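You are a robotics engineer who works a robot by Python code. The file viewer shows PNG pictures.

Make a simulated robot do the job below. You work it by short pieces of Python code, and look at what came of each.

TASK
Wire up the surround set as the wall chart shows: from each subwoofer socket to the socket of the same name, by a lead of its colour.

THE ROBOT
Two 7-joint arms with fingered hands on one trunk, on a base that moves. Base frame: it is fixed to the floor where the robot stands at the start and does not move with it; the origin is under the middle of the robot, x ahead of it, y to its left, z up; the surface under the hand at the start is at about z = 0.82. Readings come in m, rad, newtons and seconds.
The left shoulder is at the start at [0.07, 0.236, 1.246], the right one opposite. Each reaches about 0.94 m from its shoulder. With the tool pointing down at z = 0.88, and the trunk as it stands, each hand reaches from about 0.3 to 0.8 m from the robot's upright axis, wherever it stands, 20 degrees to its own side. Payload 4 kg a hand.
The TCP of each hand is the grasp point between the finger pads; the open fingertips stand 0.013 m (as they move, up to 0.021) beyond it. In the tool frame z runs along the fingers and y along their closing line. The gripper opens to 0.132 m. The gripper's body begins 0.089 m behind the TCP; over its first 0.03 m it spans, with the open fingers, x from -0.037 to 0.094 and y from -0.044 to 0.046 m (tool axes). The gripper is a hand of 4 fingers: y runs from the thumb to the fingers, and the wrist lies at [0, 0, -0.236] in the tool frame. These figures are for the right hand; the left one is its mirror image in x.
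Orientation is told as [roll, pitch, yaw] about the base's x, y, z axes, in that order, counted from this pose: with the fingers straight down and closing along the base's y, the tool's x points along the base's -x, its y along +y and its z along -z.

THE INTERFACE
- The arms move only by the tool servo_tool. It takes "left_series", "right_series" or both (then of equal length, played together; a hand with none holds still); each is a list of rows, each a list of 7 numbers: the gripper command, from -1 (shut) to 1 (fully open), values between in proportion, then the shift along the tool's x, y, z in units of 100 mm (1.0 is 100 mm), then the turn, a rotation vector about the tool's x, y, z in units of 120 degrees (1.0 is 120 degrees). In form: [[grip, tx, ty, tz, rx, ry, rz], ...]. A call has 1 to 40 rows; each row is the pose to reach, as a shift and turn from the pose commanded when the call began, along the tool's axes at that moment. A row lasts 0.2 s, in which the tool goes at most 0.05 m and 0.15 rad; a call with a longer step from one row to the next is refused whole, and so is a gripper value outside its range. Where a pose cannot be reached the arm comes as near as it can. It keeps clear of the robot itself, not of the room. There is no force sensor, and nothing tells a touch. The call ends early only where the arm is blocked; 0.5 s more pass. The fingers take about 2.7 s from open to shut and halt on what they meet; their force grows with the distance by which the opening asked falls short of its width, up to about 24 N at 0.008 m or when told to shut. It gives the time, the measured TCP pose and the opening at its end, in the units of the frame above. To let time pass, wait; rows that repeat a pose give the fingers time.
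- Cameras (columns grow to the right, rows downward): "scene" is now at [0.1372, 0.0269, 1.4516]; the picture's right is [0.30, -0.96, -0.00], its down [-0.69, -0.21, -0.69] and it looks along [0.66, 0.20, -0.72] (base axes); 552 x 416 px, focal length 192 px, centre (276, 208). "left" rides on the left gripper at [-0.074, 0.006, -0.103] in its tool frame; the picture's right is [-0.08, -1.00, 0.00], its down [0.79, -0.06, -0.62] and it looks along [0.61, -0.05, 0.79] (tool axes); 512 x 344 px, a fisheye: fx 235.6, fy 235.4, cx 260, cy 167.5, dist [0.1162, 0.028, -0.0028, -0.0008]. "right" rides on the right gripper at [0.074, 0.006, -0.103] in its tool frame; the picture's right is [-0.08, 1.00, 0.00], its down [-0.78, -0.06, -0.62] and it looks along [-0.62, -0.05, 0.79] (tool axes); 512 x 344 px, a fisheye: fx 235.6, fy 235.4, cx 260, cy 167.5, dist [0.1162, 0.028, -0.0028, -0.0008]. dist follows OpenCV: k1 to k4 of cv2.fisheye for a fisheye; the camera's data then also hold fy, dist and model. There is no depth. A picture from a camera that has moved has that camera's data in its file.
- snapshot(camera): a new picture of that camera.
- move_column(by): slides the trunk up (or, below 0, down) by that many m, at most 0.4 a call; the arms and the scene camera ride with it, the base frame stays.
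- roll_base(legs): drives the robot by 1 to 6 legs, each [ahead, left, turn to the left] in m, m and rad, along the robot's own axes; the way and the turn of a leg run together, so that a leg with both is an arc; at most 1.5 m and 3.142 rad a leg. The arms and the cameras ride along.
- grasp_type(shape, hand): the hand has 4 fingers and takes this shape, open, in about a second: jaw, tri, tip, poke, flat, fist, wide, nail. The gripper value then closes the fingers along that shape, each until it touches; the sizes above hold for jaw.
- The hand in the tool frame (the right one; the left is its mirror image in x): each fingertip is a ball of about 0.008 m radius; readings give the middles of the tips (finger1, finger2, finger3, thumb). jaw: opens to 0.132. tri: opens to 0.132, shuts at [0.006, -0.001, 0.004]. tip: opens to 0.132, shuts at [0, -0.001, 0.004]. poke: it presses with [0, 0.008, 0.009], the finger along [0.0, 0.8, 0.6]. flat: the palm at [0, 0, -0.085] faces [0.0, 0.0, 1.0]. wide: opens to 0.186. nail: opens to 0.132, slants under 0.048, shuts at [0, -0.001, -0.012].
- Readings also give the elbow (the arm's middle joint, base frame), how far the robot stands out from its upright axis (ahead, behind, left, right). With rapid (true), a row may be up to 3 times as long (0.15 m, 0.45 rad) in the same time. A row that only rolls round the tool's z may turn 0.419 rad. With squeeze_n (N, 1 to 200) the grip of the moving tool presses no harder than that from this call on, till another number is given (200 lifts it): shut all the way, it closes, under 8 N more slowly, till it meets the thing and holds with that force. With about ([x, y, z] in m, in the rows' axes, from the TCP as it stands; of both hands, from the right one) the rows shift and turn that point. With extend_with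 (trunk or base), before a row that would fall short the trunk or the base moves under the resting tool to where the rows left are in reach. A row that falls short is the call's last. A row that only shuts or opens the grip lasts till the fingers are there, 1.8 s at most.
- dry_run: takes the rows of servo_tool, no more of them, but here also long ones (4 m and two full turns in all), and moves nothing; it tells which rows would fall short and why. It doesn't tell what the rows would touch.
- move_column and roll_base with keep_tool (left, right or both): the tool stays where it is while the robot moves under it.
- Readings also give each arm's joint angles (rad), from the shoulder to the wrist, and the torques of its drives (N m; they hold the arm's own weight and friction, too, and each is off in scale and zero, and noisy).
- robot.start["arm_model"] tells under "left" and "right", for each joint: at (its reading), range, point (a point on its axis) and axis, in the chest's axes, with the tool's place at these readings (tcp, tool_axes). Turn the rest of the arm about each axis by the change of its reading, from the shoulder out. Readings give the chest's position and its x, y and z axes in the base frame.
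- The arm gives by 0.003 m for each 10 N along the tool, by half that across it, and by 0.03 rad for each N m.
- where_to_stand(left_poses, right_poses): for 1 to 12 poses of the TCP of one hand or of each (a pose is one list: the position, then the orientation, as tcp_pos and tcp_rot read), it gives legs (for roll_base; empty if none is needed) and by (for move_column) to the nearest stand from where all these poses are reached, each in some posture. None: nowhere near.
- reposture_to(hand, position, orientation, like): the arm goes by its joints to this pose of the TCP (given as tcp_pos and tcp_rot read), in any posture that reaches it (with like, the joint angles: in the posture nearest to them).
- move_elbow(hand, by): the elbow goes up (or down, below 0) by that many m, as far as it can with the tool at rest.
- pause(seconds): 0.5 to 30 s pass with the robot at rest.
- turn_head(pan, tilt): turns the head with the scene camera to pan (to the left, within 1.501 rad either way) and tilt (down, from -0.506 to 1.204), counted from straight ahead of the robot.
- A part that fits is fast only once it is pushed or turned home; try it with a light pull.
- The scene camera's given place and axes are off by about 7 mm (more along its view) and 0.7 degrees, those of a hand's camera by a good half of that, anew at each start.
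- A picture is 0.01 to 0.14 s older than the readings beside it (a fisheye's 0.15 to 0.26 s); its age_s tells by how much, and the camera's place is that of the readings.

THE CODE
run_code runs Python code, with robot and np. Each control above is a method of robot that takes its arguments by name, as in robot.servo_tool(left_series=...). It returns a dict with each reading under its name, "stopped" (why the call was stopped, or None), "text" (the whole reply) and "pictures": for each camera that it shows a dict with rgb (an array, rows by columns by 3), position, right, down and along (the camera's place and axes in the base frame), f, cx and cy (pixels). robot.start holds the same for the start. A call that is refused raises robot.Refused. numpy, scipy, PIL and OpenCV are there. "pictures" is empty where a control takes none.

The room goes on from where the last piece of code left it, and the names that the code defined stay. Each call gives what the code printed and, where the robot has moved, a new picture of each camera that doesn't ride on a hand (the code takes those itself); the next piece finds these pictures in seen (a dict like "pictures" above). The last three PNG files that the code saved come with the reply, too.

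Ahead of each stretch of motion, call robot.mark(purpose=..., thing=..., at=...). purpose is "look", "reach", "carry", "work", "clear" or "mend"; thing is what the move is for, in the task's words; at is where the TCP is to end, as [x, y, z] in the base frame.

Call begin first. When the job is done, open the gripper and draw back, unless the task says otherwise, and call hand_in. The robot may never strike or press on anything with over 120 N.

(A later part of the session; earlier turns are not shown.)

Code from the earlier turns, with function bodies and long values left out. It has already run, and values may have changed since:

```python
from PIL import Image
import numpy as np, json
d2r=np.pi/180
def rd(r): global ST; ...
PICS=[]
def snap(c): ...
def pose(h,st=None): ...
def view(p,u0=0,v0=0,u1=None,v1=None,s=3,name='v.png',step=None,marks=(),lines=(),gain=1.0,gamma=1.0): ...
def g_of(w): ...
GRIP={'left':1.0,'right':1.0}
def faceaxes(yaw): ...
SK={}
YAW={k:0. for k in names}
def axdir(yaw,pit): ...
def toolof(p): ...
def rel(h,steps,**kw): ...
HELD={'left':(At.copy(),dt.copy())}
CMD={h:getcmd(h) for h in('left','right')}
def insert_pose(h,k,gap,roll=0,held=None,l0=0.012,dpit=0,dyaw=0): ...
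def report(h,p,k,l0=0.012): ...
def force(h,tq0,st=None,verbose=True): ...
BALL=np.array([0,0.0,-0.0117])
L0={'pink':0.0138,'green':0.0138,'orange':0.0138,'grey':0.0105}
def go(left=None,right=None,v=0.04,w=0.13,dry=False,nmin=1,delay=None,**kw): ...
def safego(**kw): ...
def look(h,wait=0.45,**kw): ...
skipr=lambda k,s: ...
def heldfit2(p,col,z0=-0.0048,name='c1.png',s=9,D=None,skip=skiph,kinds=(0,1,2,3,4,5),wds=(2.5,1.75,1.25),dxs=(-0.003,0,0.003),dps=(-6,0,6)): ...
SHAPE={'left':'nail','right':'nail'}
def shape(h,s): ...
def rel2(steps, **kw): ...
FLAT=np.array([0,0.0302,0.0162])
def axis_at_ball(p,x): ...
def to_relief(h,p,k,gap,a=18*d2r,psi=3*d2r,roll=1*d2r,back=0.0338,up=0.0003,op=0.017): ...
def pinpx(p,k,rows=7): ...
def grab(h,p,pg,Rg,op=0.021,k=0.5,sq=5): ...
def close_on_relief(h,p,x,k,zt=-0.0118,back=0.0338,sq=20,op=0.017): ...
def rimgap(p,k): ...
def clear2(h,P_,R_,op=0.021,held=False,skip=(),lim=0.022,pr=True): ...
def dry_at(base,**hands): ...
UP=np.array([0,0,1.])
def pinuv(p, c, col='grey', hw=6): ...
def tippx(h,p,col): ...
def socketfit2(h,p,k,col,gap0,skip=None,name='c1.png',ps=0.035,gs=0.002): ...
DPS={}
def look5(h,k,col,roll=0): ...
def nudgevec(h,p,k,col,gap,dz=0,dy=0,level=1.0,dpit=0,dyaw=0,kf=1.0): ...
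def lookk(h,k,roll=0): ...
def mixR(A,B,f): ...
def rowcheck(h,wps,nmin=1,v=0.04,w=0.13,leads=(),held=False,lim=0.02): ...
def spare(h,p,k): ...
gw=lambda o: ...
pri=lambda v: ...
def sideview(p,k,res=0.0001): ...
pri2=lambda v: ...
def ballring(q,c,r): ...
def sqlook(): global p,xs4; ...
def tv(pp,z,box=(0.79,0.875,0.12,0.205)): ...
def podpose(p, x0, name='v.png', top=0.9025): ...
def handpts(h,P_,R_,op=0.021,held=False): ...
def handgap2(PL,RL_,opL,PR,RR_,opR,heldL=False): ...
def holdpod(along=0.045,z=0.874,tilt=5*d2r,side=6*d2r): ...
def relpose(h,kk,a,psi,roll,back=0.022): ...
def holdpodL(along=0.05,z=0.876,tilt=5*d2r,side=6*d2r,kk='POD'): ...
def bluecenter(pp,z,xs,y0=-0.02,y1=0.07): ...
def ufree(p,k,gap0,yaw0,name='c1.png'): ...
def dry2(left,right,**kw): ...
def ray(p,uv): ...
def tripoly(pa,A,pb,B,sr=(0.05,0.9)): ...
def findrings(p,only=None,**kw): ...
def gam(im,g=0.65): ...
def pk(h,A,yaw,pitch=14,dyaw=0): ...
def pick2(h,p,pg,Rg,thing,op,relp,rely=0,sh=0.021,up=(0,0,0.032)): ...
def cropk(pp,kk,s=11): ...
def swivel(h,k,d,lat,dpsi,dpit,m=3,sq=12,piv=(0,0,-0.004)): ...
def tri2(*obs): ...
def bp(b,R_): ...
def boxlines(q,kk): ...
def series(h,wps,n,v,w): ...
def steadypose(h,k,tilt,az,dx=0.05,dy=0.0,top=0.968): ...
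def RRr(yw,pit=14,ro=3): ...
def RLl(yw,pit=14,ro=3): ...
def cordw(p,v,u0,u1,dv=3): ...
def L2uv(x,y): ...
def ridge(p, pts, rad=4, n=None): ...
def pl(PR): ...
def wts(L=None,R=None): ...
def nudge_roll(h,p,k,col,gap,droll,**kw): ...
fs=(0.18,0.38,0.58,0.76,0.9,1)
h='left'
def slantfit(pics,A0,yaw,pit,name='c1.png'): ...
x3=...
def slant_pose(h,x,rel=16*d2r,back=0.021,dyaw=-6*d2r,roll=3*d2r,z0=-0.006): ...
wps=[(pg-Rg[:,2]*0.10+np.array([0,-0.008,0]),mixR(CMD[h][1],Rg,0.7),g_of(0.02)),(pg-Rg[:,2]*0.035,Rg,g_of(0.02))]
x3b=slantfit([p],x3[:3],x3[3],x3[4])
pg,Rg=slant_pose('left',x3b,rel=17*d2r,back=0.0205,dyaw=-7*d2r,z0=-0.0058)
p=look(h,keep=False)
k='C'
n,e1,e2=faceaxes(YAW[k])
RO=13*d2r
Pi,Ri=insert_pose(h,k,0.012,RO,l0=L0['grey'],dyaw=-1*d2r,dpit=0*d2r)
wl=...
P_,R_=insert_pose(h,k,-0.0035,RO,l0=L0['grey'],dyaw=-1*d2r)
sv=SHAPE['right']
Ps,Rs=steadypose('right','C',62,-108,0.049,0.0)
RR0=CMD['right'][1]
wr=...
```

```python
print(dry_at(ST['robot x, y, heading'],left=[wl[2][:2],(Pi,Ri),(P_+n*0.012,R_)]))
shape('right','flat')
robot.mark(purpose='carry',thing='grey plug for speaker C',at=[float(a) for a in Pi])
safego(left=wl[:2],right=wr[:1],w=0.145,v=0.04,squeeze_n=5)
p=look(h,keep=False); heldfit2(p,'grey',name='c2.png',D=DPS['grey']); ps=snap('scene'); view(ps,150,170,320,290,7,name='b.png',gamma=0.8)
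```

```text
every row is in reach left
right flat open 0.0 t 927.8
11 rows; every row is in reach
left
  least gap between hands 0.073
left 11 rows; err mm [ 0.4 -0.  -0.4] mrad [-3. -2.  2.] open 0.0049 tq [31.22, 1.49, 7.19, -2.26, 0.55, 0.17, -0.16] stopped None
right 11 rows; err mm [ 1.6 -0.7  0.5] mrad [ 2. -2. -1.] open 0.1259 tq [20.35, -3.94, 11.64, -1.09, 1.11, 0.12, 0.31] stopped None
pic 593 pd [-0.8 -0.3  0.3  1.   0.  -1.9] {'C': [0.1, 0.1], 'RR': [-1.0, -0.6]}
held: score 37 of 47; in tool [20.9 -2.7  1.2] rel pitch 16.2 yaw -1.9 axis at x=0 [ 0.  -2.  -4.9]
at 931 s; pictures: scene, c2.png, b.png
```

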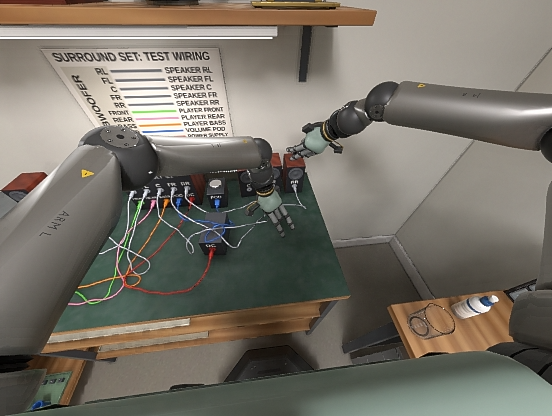

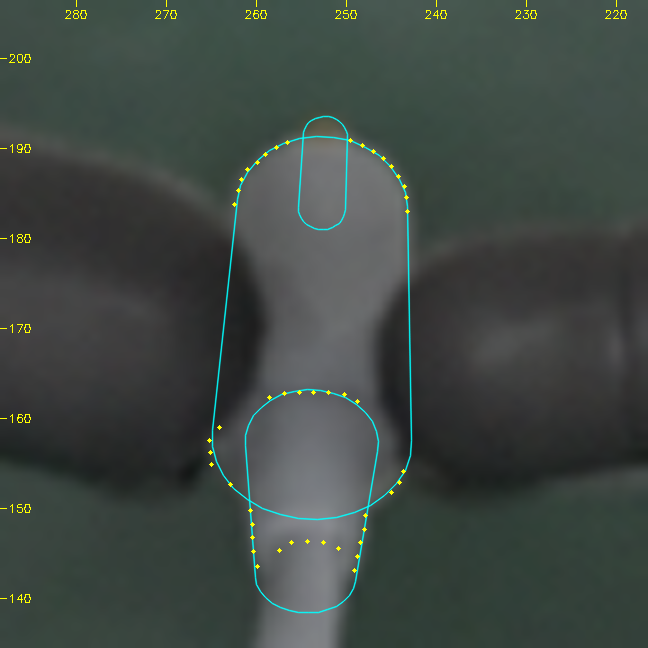

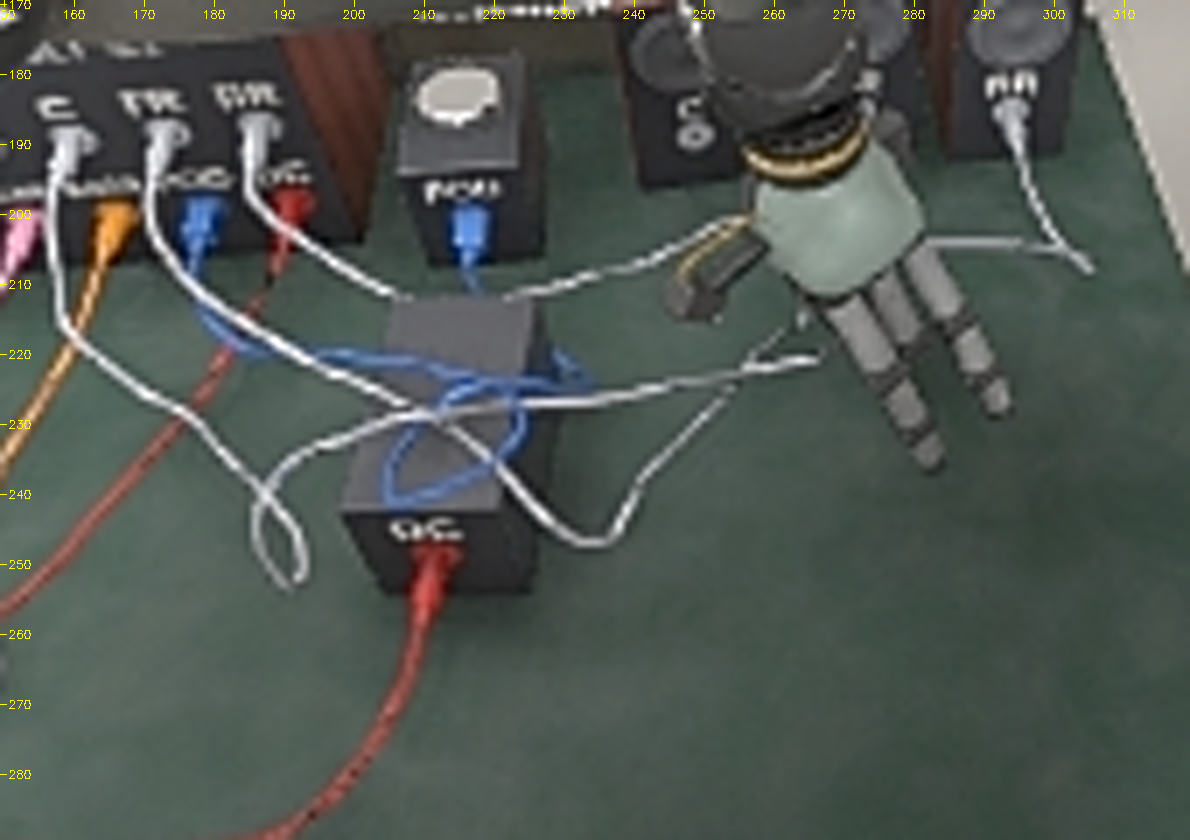

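```python
print(ST['right_fingertips'],ST['right_shape'],GRIP); print(FLAT)
pR=look('right',keep=False,wait=0); view(pR,s=2,name='a.png',gamma=0.8); view(ps,260,90,400,200,7,name='b.png',gamma=0.8)
```

```text
[[0.0237, 0.0087, 0.0145], [-0.0005, 0.033, 0.0174], [-0.0233, 0.0107, 0.0137], [0.0001, 0.0222, 0.0011]] flat {'left': -1.0, 'right': 1.0}
[0.     0.0302 0.0162]
pic 595 pd [-0.6  0.1 -0.1  0.1  0.8  1. ] {'C': [0.3, 0.1]}
at 931 s; pictures: a.png, b.png
```

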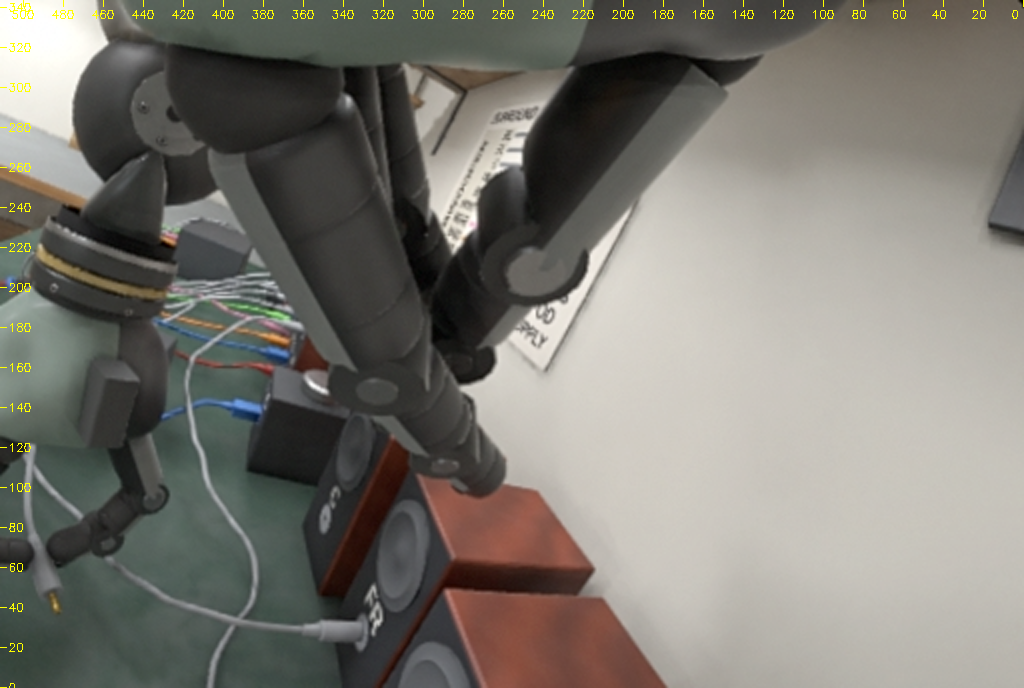

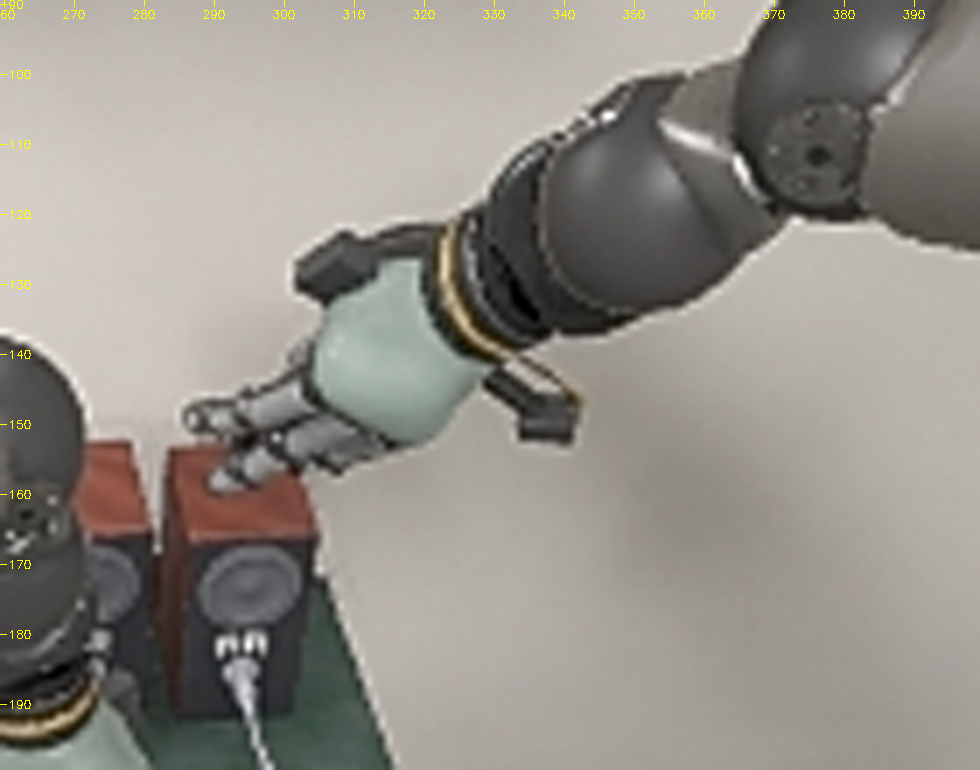

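```python
Image.fromarray(np.concatenate([sideview(pR,'FR'),sideview(PICS[589],'FR'),sideview(PICS[589],'RR'),sideview(PICS[591],'FR')],0)).save('a.png')
Pi,Ri=insert_pose(h,k,0.012,RO,l0=L0['grey'],dyaw=-1*d2r)
wl2=[(*bp((0.80,-0.028,0.882),RLl(-28,13,10)),-1),(Pi,Ri,-1)]
safego(left=wl2,right=wr[1:],w=0.145,v=0.04,squeeze_n=5)
tqR=ST['right_joint torques']
robot.mark(purpose='work',thing='speaker C',at=[float(a) for a in Ps])
rel('right',[(1,np.array([-0.002,-0.005,-0.024])*f) for f in (0.35,0.65,0.87,1)]); force('right',tqR)
p=lookk(h,k,RO); heldfit2(p,'grey',name='c1.png',D=DPS['grey']); report(h,p,k,L0['grey']); view(p,s=2,name='b.png',gamma=0.8); print(ST['left_joint angles'],ST['left_opening'])
```

```text
13 rows; every row is in reach
left
  least gap between hands 0.041
left 13 rows; err mm [ 0.8  0.1 -1.5] mrad [ 1. -5.  2.] open 0.0049 tq [33.28, 0.22, 7.22, -0.71, 0.93, -0.02, -0.12] stopped None
right 13 rows; err mm [-0.6  0.9  1.7] mrad [5. 2. 3.] open 0.1259 tq [26.19, -1.83, 7.28, -2.56, 1.16, 0.34, 0.21] stopped None
right 4 rows; err mm [ 0.6  1.3 12.3] mrad [ 15. -10.   5.] open 0.1259 tq [12.18, -0.77, -0.75, -0.79, -2.64, -0.33, 0.13] stopped None
right cmd [0.9533 0.0234 0.9955] [-1.0836e+00 -4.0000e-04  2.8282e+00] res 0.0012 meas [0.9534, 0.0248, 1.0076] [-1.099, 0.005, 2.832] 1.2
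force on world N [  4.1   0.6 -19.6] res [-0.33  0.14 -0.91  0.03  0.1  -0.   -0.08]
pic 596 ring [251.1 199.9] n 60 others ['RR'] pd [-1.1  0.3  1.7  2.1 -0.9 -3. ] dist 168.2 by size 166.6
held: score 32 of 49; in tool [21.1 -2.7  1.6] rel pitch 16.1 yaw -1.9 axis at x=0 [ 0.  -2.  -4.5]
tip - socket mm: depth -14.2 left 1.1 up 0.8 | axis yaw -1.1 pitch 0.5
[1.546, 0.15, -1.869, 0.981, -0.953, 0.031, 0.984] 0.0049
at 936 s; pictures: scene, a.png, c1.png, b.png
```

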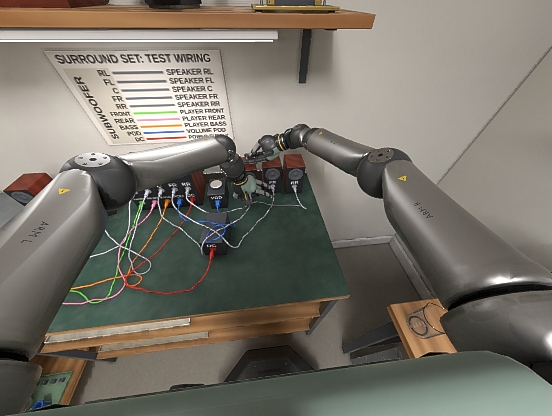

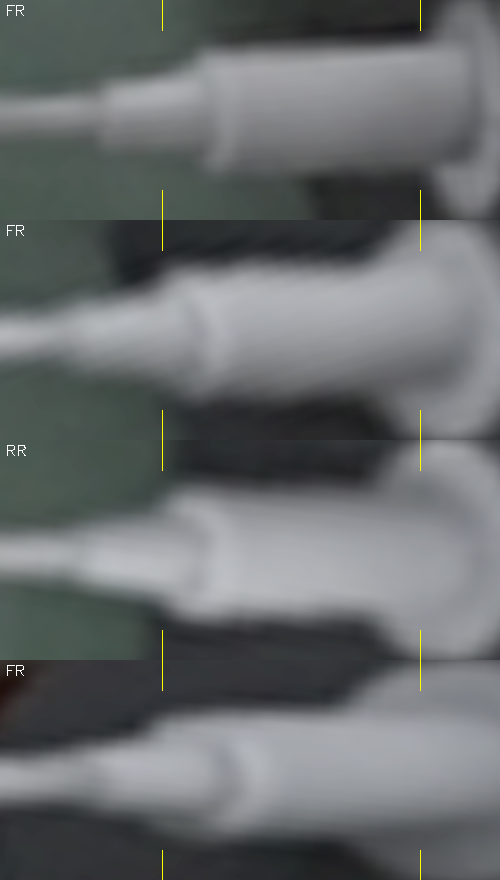

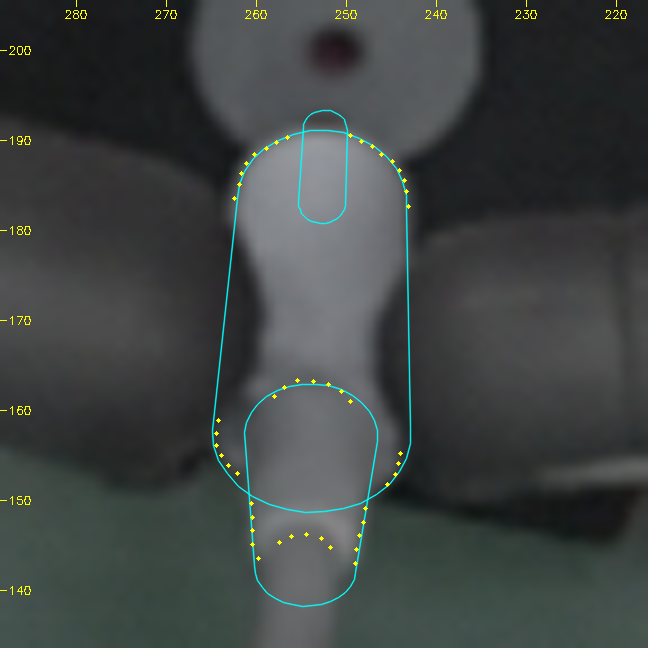

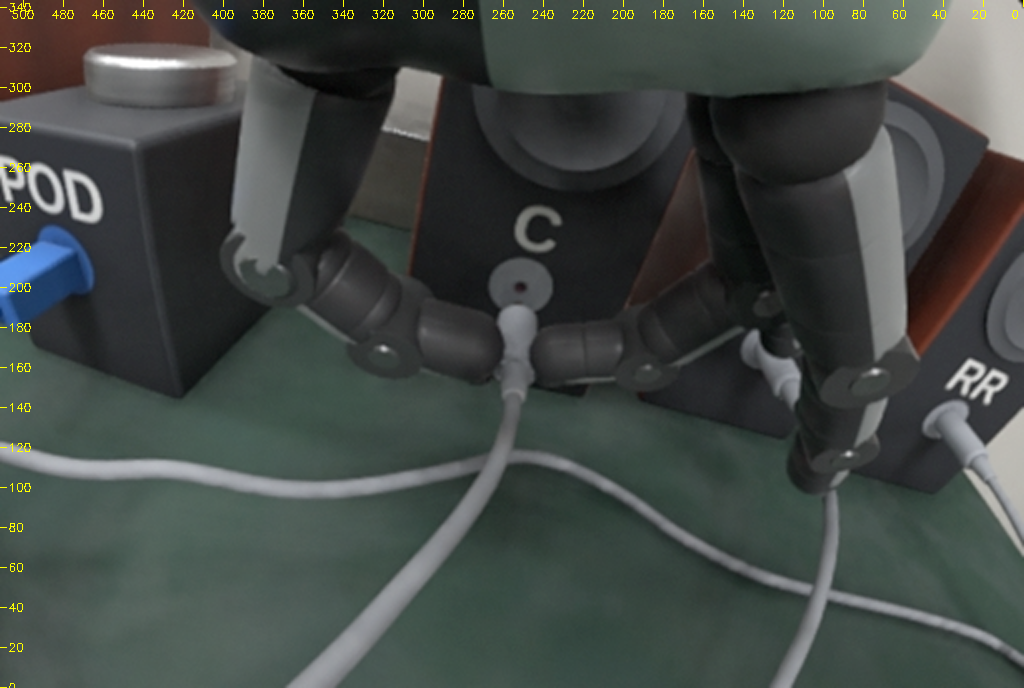

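```python
SK['FR']=SK['FR']+np.array([0.0048,0,0])
if '_findrings0' not in globals():
    _findrings0=findrings
    def findrings(p,*a,**kw): return {k_:v for k_,v in _findrings0(p,*a,**kw).items() if k_ not in('RR','FR')}
p=lookk(h,k,RO); heldfit2(p,'grey',name=None,D=DPS['grey']); report(h,p,k,L0['grey'])
ims=[view(PICS[i],238,180,268,208,14,None,gamma=0.6,gain=1.3,step=5) for i in (592,593,p['id'])]; Image.fromarray(np.concatenate(ims,1)).save('a.png')
for v in range(197,187,-1): print(v,(p['rgb'][v,258:246:-1].astype(int)@np.array([1,0,-1])).tolist(),p['rgb'][v,258:246:-1].mean(1).round().astype(int).tolist())
```

```text
pic 597 ring [251.1 199.9] n 60 others [] pd [ 0.5 -0.1  0.9 -0.  -0.9 -0. ] dist 166.4 by size 166.4
held: score 33 of 49; in tool [21.2 -2.7  1.7] rel pitch 16.2 yaw -1.9 axis at x=0 [ 0.  -2.  -4.5]
tip - socket mm: depth -12.6 left 0.9 up -0.1 | axis yaw -0.9 pitch 0.4
197 [-5, -5, -5, -5, -4, -2, 0, 0, -2, -3, -3, -4] [55, 55, 54, 55, 52, 48, 43, 42, 46, 51, 56, 57]
196 [-5, -6, -6, -6, -5, -4, -4, -3, -4, -5, -5, -5] [54, 55, 55, 56, 55, 54, 54, 53, 55, 57, 58, 58]
195 [-4, -5, -5, -6, -5, -5, -5, -5, -5, -6, -6, -6] [55, 54, 55, 55, 55, 56, 56, 56, 58, 58, 59, 60]
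194 [-5, -5, -6, -6, -4, -3, -3, -4, -5, -6, -6, -5] [57, 55, 55, 54, 55, 54, 55, 57, 57, 58, 60, 60]
193 [-5, -5, -5, -4, -2, 0, 0, -2, -4, -5, -5, -5] [55, 54, 52, 52, 50, 47, 47, 50, 55, 57, 59, 60]
192 [-5, -5, -4, -4, -1, 2, 2, 0, -2, -4, -5, -5] [54, 55, 53, 51, 45, 45, 42, 46, 53, 57, 57, 58]
191 [-6, -5, -5, -4, -3, -2, -1, -2, -3, -5, -5, -5] [56, 64, 74, 80, 80, 80, 76, 73, 72, 68, 61, 56]
190 [-7, -7, -7, -7, -7, -7, -5, -5, -6, -6, -5, -5] [75, 90, 103, 112, 117, 118, 114, 108, 101, 91, 76, 65]
189 [-7, -8, -9, -9, -9, -9, -8, -8, -7, -7, -6, -4] [104, 114, 121, 125, 125, 124, 122, 119, 116, 106, 96, 83]
188 [-7, -7, -8, -9, -10, -10, -10, -9, -9, -8, -6, -5] [116, 120, 123, 122, 123, 122, 120, 120, 115, 111, 104, 96]
at 936 s; pictures: a.png
```

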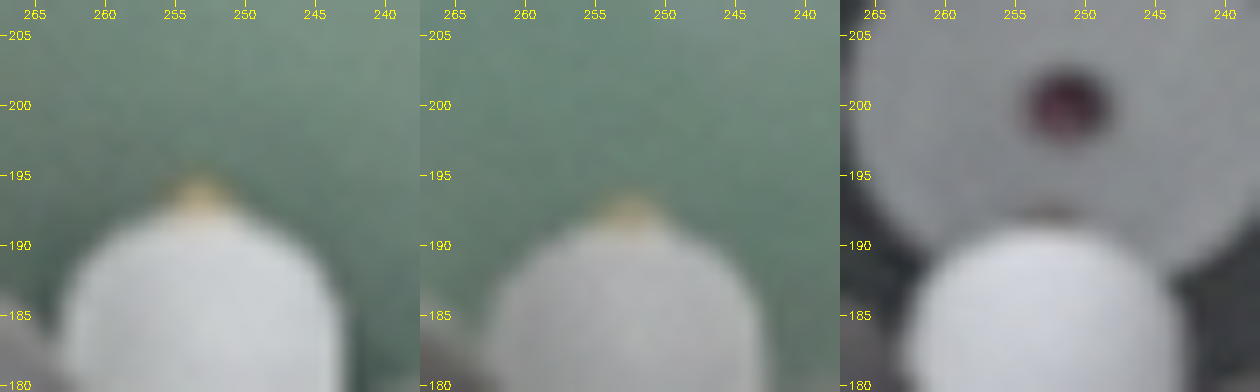

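```python
sh,rv=nudgevec(h,p,k,'grey',0.0018,dyaw=-1*d2r)
robot.mark(purpose='carry',thing='grey plug for speaker C',at=[float(a) for a in CMD[h][0]+sh])
rel(h,[(-1,sh*f,rv*f) for f in (0.45,0.85,1)],squeeze_n=5)
p=lookk(h,k,RO); heldfit2(p,'grey',name='c1.png',D=DPS['grey']); p=look5(h,k,'grey',RO); pinpx(p,k); print(tippx(h,p,'grey').round(1),pinuv(p,tippx(h,p,'grey'))); spare(h,p,'FR'); print(ST['left_joint angles'])
```

```text
nudge [10.8  0.3  0.3] [-0.   0.4 -0.1]
left 3 rows; err mm [-0.2  0.7 -0.5] mrad [ 2. -3.  2.] open 0.0048 tq [33.42, 0.3, 7.02, -1.36, 0.98, -0.03, -0.05] stopped None
pic 598 ring [253.  192.2] n 60 others [] pd [-0.  -0.3 -0.  -0.1  0.  -0.3] dist 155.5 by size 156.1
held: score 32 of 50; in tool [21.1 -2.7  1.8] rel pitch 16.3 yaw -1.8 axis at x=0 [ 0.  -2.  -4.3]
pic 599 ring [253.  192.2] n 60 others [] pd [-0.  -0.3 -0.  -0.1  0.  -0.2] dist 155.5 by size 156.2
tip - socket mm: depth -0.4 left -0.5 up -0.6 | axis yaw -1.2 pitch -0.3
hole [253.  192.2] cols from 259
196 [51 52 50 53 51 49 50 51 52 53 53 55 56]
195 [51 51 51 48 42 37 37 41 46 49 53 56 57]
194 [51 49 47 37 26 16 17 22 29 42 51 55 55]
193 [48 48 42 27 12 15 18 17 21 34 48 55 56]
192 [47 45 40 29 28 38 41 38 34 39 45 51 52]
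191 [44 48 54 58 66 76 79 75 67 67 60 56 53]
190 [ 56  70  83  94 101 108 111 108 101  96  85  74  62]
189 [ 81  99 111 115 119 120 121 119 116 113 106  96  81]
188 [ 99 111 116 120 121 120 119 119 118 114 110 104  95]
187 [109 112 115 117 119 120 119 118 115 112 109 101  97]
[252.5 190.9] [252.75 192.61   0.96]
spare tips [[-23.0, 81.8, 2.2], [23.8, 84.8, 0.5]] front gap mm [54.   9.7] world [[0.858, -0.065, 0.87], [0.902, -0.063, 0.885]]
[1.543, 0.106, -1.88, 0.878, -0.958, 0.084, 0.944]
at 938 s; pictures: scene, c1.png, c2.png
```

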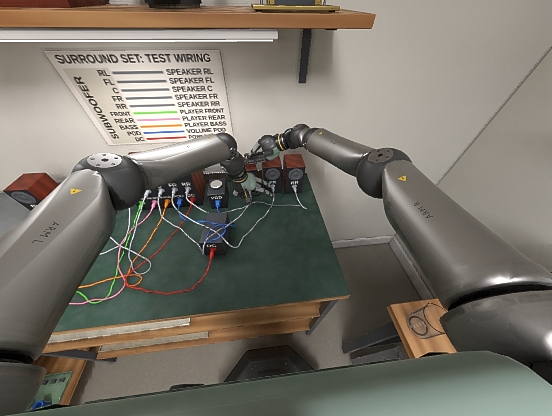

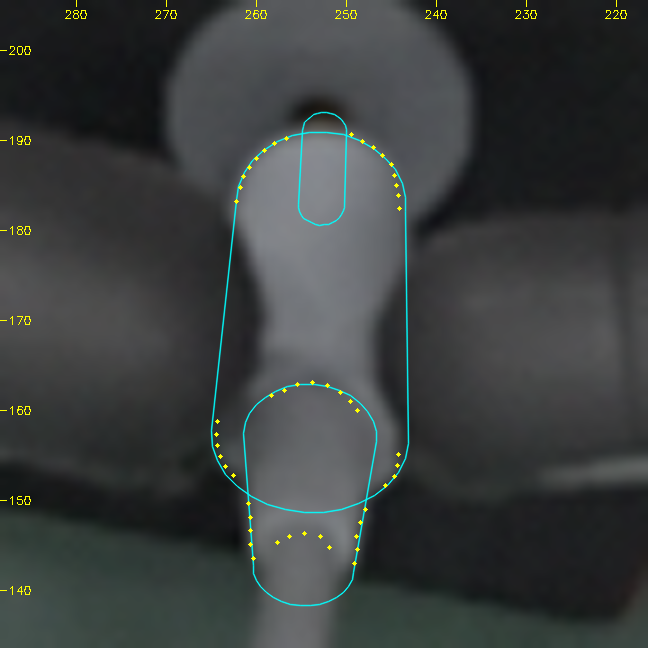

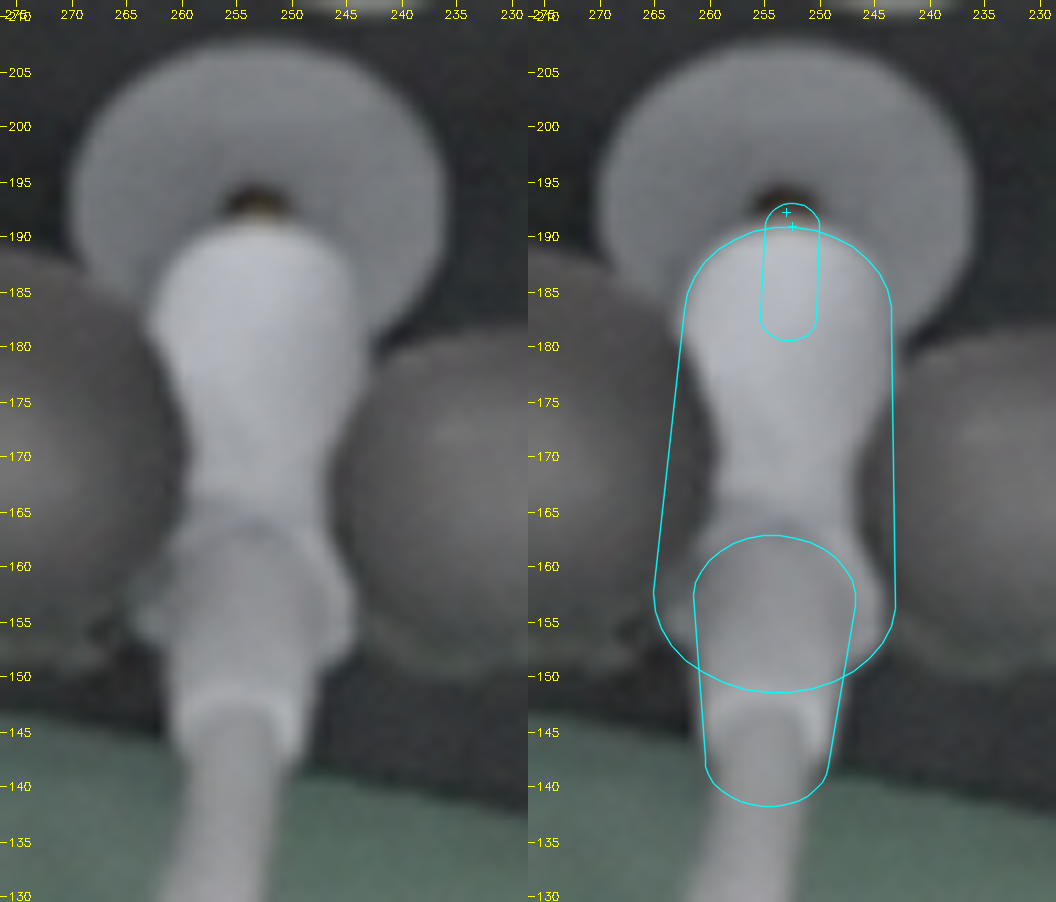

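```python
robot.mark(purpose='work',thing='grey plug for speaker C',at=[float(a) for a in CMD[h][0]+n*0.008])
tq0=ST[h+'_joint torques']; l=e1*0.0002+e2*0.0003
rel(h,[(-1,l+n*d_+e2*z_) for d_,z_ in ((0.003,0),(0.006,0.0003),(0.0085,0.001))],squeeze_n=11); force(h,tq0)
p=look5(h,k,'grey',RO); x,sc=socketfit2(h,p,k,'grey',0.0065,name='v.png',ps=0.08); rimgap(p,k)
```

```text
left 3 rows; err mm [-2.6 -0.2 -0.5] mrad [3. 0. 3.] open 0.0039 tq [36.31, 0.68, 6.91, -3.93, 2.32, -0.75, -0.18] stopped None
force on world N [ 5.6 -0.8  0.6] res [ 0.43 -0.27 -0.73 -1.05  0.02  0.11 -0.13]
pic 600 ring [252.7 185.8] n 54 others [] pd [ 0.2  0.3  0.3  0.1 -0.3  0.2] dist 150.8 by size 151.6
tip - socket mm: depth 5.7 left 0.0 up 0.4 | axis yaw -1.1 pitch -0.5
socket fit: score 42 of 61, gap 4.3 mm, yaw -0.2 pitch 0.6
from v 185 [103 103 103 101  87  63  49  48  50  52  53  53  53  54  56  54  40  21  14  16  15  16  28  50]
at 939 s; pictures: scene, c2.png, v.png
```

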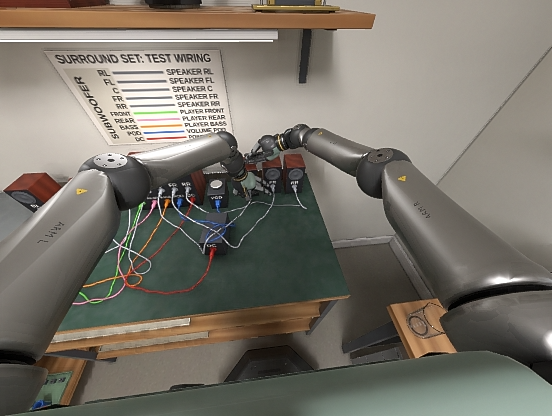

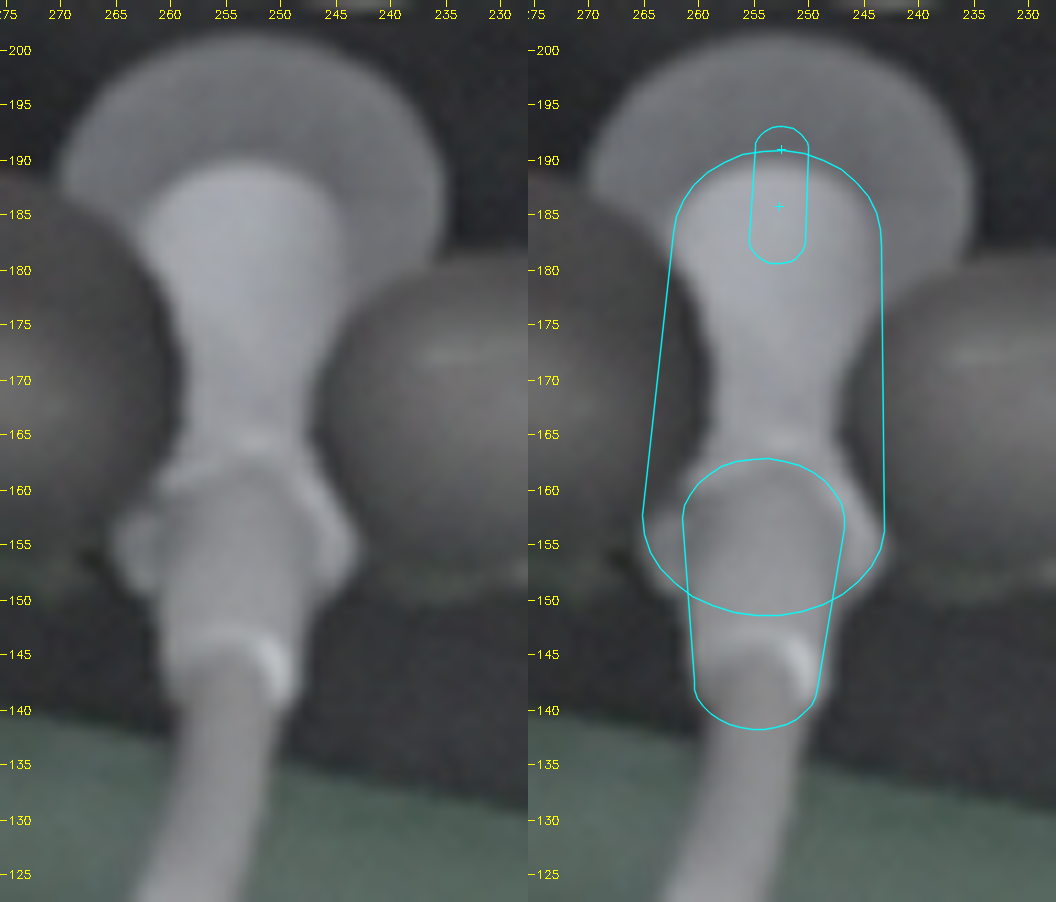

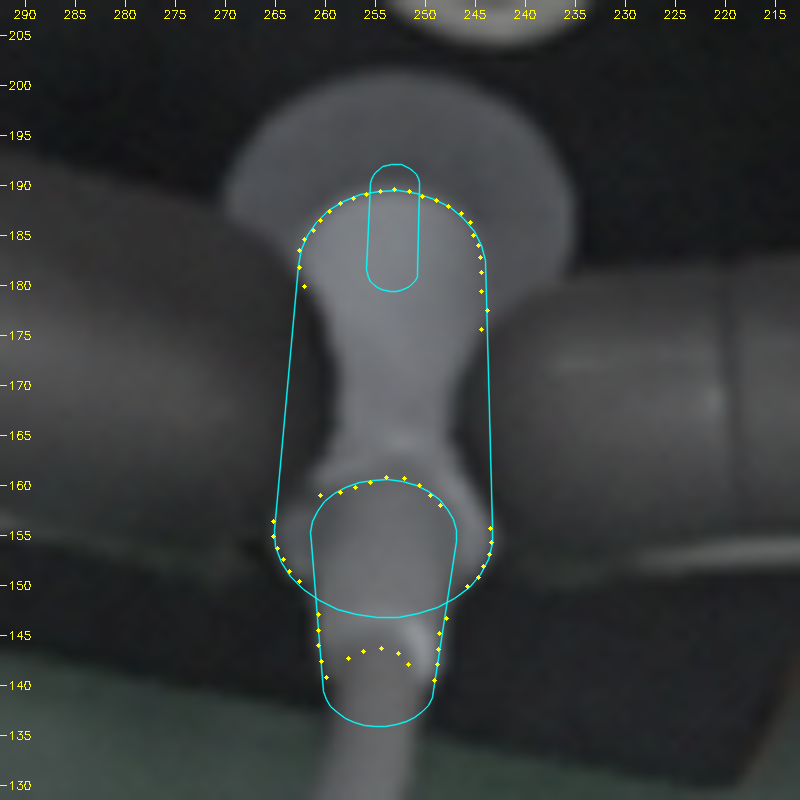

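```python
P_,R_=relpose(h,k,16,2,14,0.031); clear2(h,P_,R_,0.004,False)
RO=14*d2r
to_relief(h,p,k,0.005,a=16*d2r,psi=2*d2r,roll=RO,op=0.016)
p=lookk(h,k,RO); x,sc=socketfit2(h,p,k,'grey',0.005,name='c1.png'); axis_at_ball(p,x); spare(h,p,'FR'); force('right',tqR)
```

```text
clear FR f3 9 | plug FR f1 10 | C f3P 14
left 4 rows; err mm [-0.3 -0.9  0.6] mrad [ 2. -5. -2.] open 0.0149 tq [34.09, 0.89, 7.21, -1.45, 0.89, 0.05, -0.11] stopped None
pic 601 ring [250.7 203. ] n 60 others [] pd [ 0.1 -0.   0.3 -0.  -0.3 -0. ] dist 156.0 by size 156.2
socket fit: score 62 of 77, gap 6.5 mm, yaw -0.5 pitch 2.4
axis at ball plane [  0.   -1.8 -10.1] ball behind shoulder 32.2
spare tips [[-22.8, 94.7, -6.1], [22.0, 96.8, -8.2]] front gap mm [58.6 16.5] world [[0.853, -0.077, 0.876], [0.896, -0.073, 0.891]]
force on world N [  4.1   0.2 -18.5] res [ 0.01  0.68 -1.2   0.66  0.12 -0.03 -0.12]
at 940 s; pictures: scene, c1.png
```

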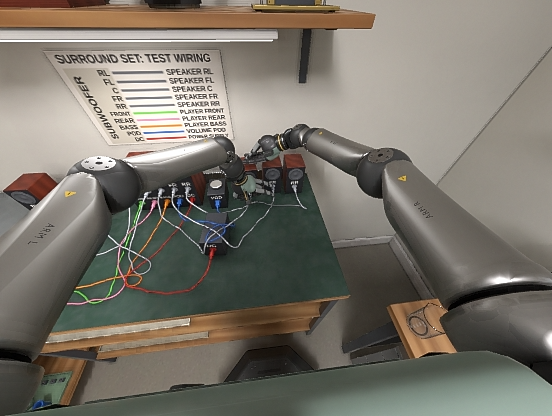

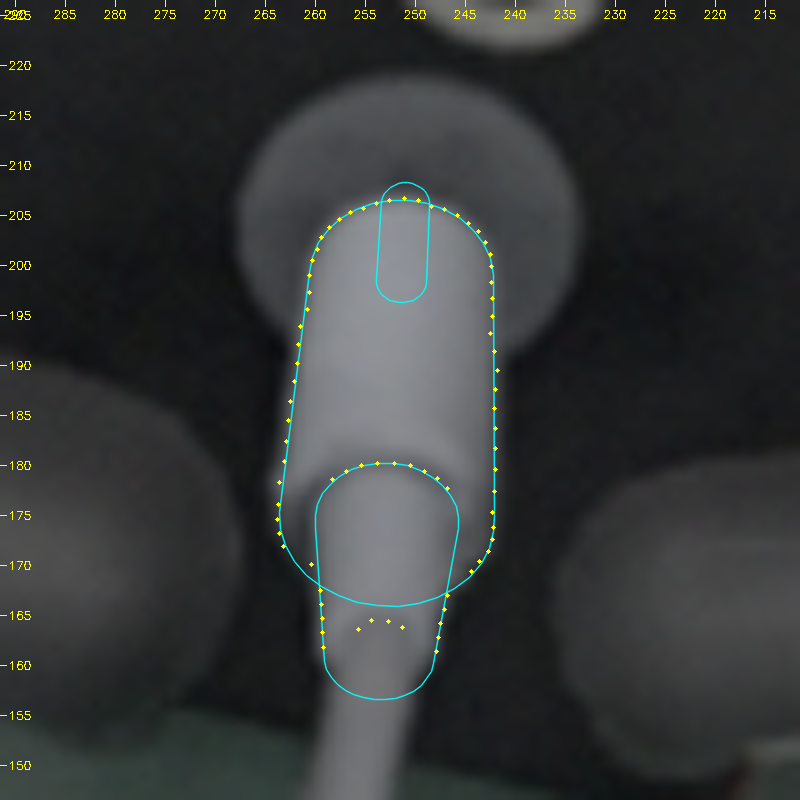

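```python
robot.mark(purpose='work',thing='grey plug for speaker C',at=[float(a) for a in relpose(h,k,16,2,14,0.031)[0]])
close_on_relief(h,p,x,k,zt=-0.012,back=0.0333,op=0.016); tq0=ST[h+'_joint torques']
p=lookk(h,k,RO); x,sc=socketfit2(h,p,k,'grey',0.0065,skip=skipr,name='v.png',ps=0.08); P0,R_=toolof(p); ax,bk=axis_at_ball(p,x)
tail=x[:3]-axdir(x[3],x[4])*0.031-SK[k]; b=P0+R_@BALL-SK[k]; print('ball',(np.array([b@n,b@e1,b@e2])*1000).round(1),'tail',(np.array([tail@n,tail@e1,tail@e2])*1000).round(1),'cmd off',((P0-CMD[h][0])*1000).round(1))
```

```text
axis at ball plane [  0.   -1.8 -10.1] ball behind shoulder 32.2
shift [-0.9  0.3 -1.4]
left 2 rows; err mm [-0.   1.1  0.6] mrad [ 2. -5. -2.] open 0.0015 tq [33.52, 0.87, 7.29, -1.1, 0.94, -0.12, -0.13] stopped None
pic 602 ring [247.4 204.8] n 59 others [] pd [-0.1 -0.  -0.1 -0.   0.1 -0. ] dist 156.7 by size 157.7
socket fit: score 36 of 47, gap 6.2 mm, yaw -1.7 pitch 0.8
axis at ball plane [  0.   -0.6 -12.1] ball behind shoulder 33.7
ball [-39.8   1.2  -0.7] tail [-37.2   1.8  -0.5] cmd off [-0.1  1.   0.3]
at 942 s; pictures: scene, v.png
```

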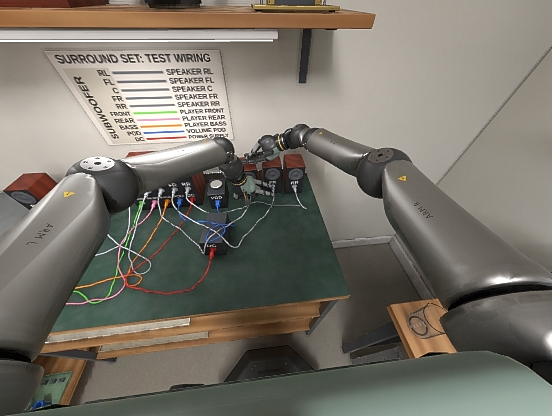

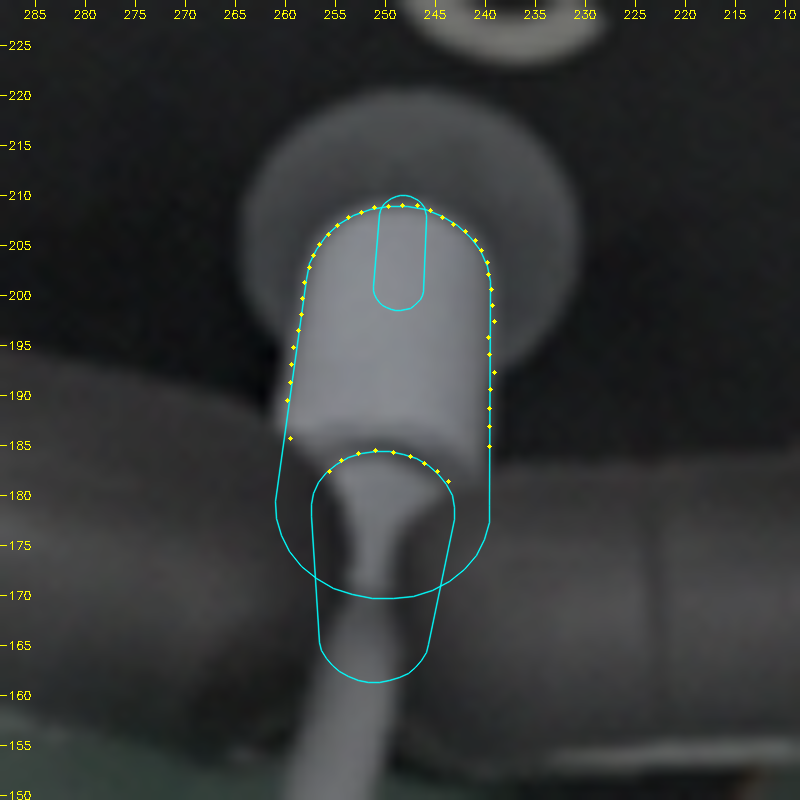

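```python
st={h:[(-1,n*0.019*f+(-e1*0.0016+e2*0.0006)*min(1,f*2.5)+e2*0.0026*f) for f in fs],'right':[(1,(-n*0.003+UP*-0.002)*f) for f in(0.15,0.3,0.5,0.7,0.85,1)]}
rel2(st,squeeze_n=20); F=force(h,tq0)
p=lookk(h,k,RO); P_,R_=toolof(p); bf=(SK[k]-P_-R_@BALL)@n; b=P_+R_@BALL-SK[k]; print('ball',(np.array([b@n,b@e1,b@e2])*1000).round(1),'travel',((P_-P0)*1000).round(1))
x,sc=socketfit2(h,p,k,'grey',max(bf-0.0305,0),skip=skipr,name='c1.png',ps=0.08); axis_at_ball(p,x); rimgap(p,k); spare(h,p,'FR')
```

```text
left 6 rows; err mm [-8.9 -1.7 -2.4] open 0.0027 stopped None
right 6 rows; err mm [ 2.7  1.6 13.8] open 0.1259 stopped None
force on world N [20.9  1.   5.2] res [ 0.77 -1.42 -1.35 -2.73  0.02  0.23 -0.02]
pic 603 ring [251.9 199. ] n 60 others [] pd [-0.3 -0.2 -0.6 -0.1  0.6 -0.2] dist 146.9 by size 148.5
ball [-29.4  -1.8  -0.9] travel [10.6 -1.9 -0.2]
socket fit: score 32 of 44, gap -1.0 mm, yaw 0.9 pitch -1.0
axis at ball plane [  0.   -1.  -13.1] ball behind shoulder 30.4
from v 198 [113 113 114 113 114 113 113 114 113  99  69  46  46  50  53  53  51  37  21  15  15  15  15  16]
spare tips [[-23.2, 80.9, 3.0], [23.1, 78.3, 4.2]] front gap mm [47.9  3.5] world [[0.864, -0.066, 0.863], [0.909, -0.058, 0.874]]
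at 944 s; pictures: scene, c1.png
```

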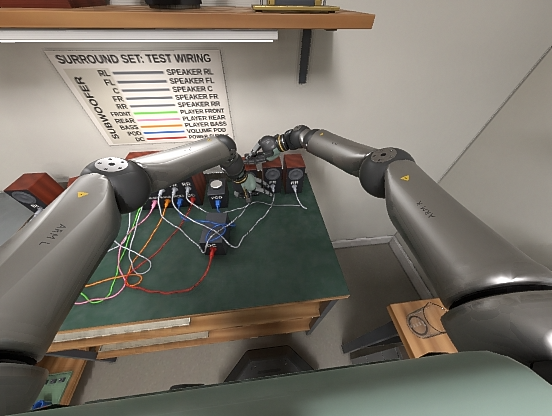

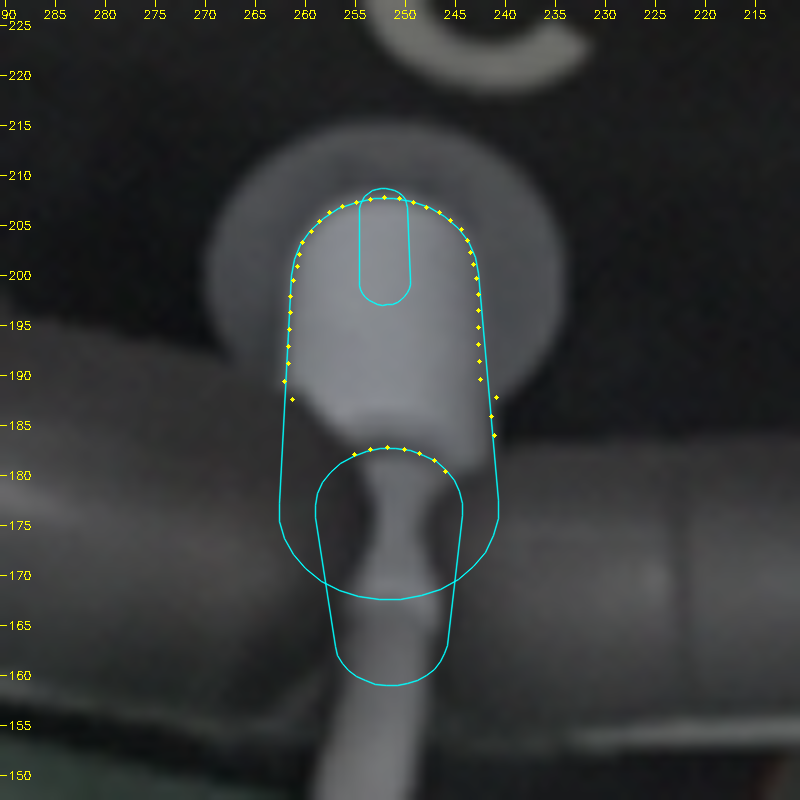

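```python
robot.mark(purpose='work',thing='grey plug for speaker C',at=[float(a) for a in P_])
back=(CMD[h][0]-pose(h)[0])@n+0.0045; Pb=P_.copy(); print(back)
rel2({h:[(-1,-n*back*f-e2*0.002*f+e1*0.0007*f) for f in(0.4,0.8,1)],'right':[(1,n*0.004*f) for f in(0.4,0.8,1)]}); F=force(h,tq0)
p=lookk(h,k,RO); P_,R_=toolof(p); print('moved',((P_-Pb)*1000).round(1))
x,sc=socketfit2(h,p,k,'grey',0.0,skip=skipr,name='c1.png'); rimgap(p,k); view(p,s=2,name='a.png',gamma=0.8)
```

```text
0.013535454193257974
left 3 rows; err mm [ 2.6 -0.5  0.5] open 0.0016 stopped None
right 3 rows; err mm [-0.6  0.8 15. ] open 0.1259 stopped None
force on world N [-3.   0.7  0.3] res [ 0.41 -0.42 -0.43 -0.5   0.    0.04 -0.03]
pic 604 ring [250.2 199.2] n 60 others [] pd [-0.2 -0.2 -0.4 -0.   0.4 -0.1] dist 149.7 by size 151.1
moved [-2.6  1.   0.7]
socket fit: score 38 of 47, gap -0.9 mm, yaw -0.7 pitch -0.9
from v 199 [107 107 106 106 104 105 104 104  94  66  43  42  47  48  52  53  37  20  15  14  14  14  15  26]
at 945 s; pictures: scene, c1.png, a.png
```

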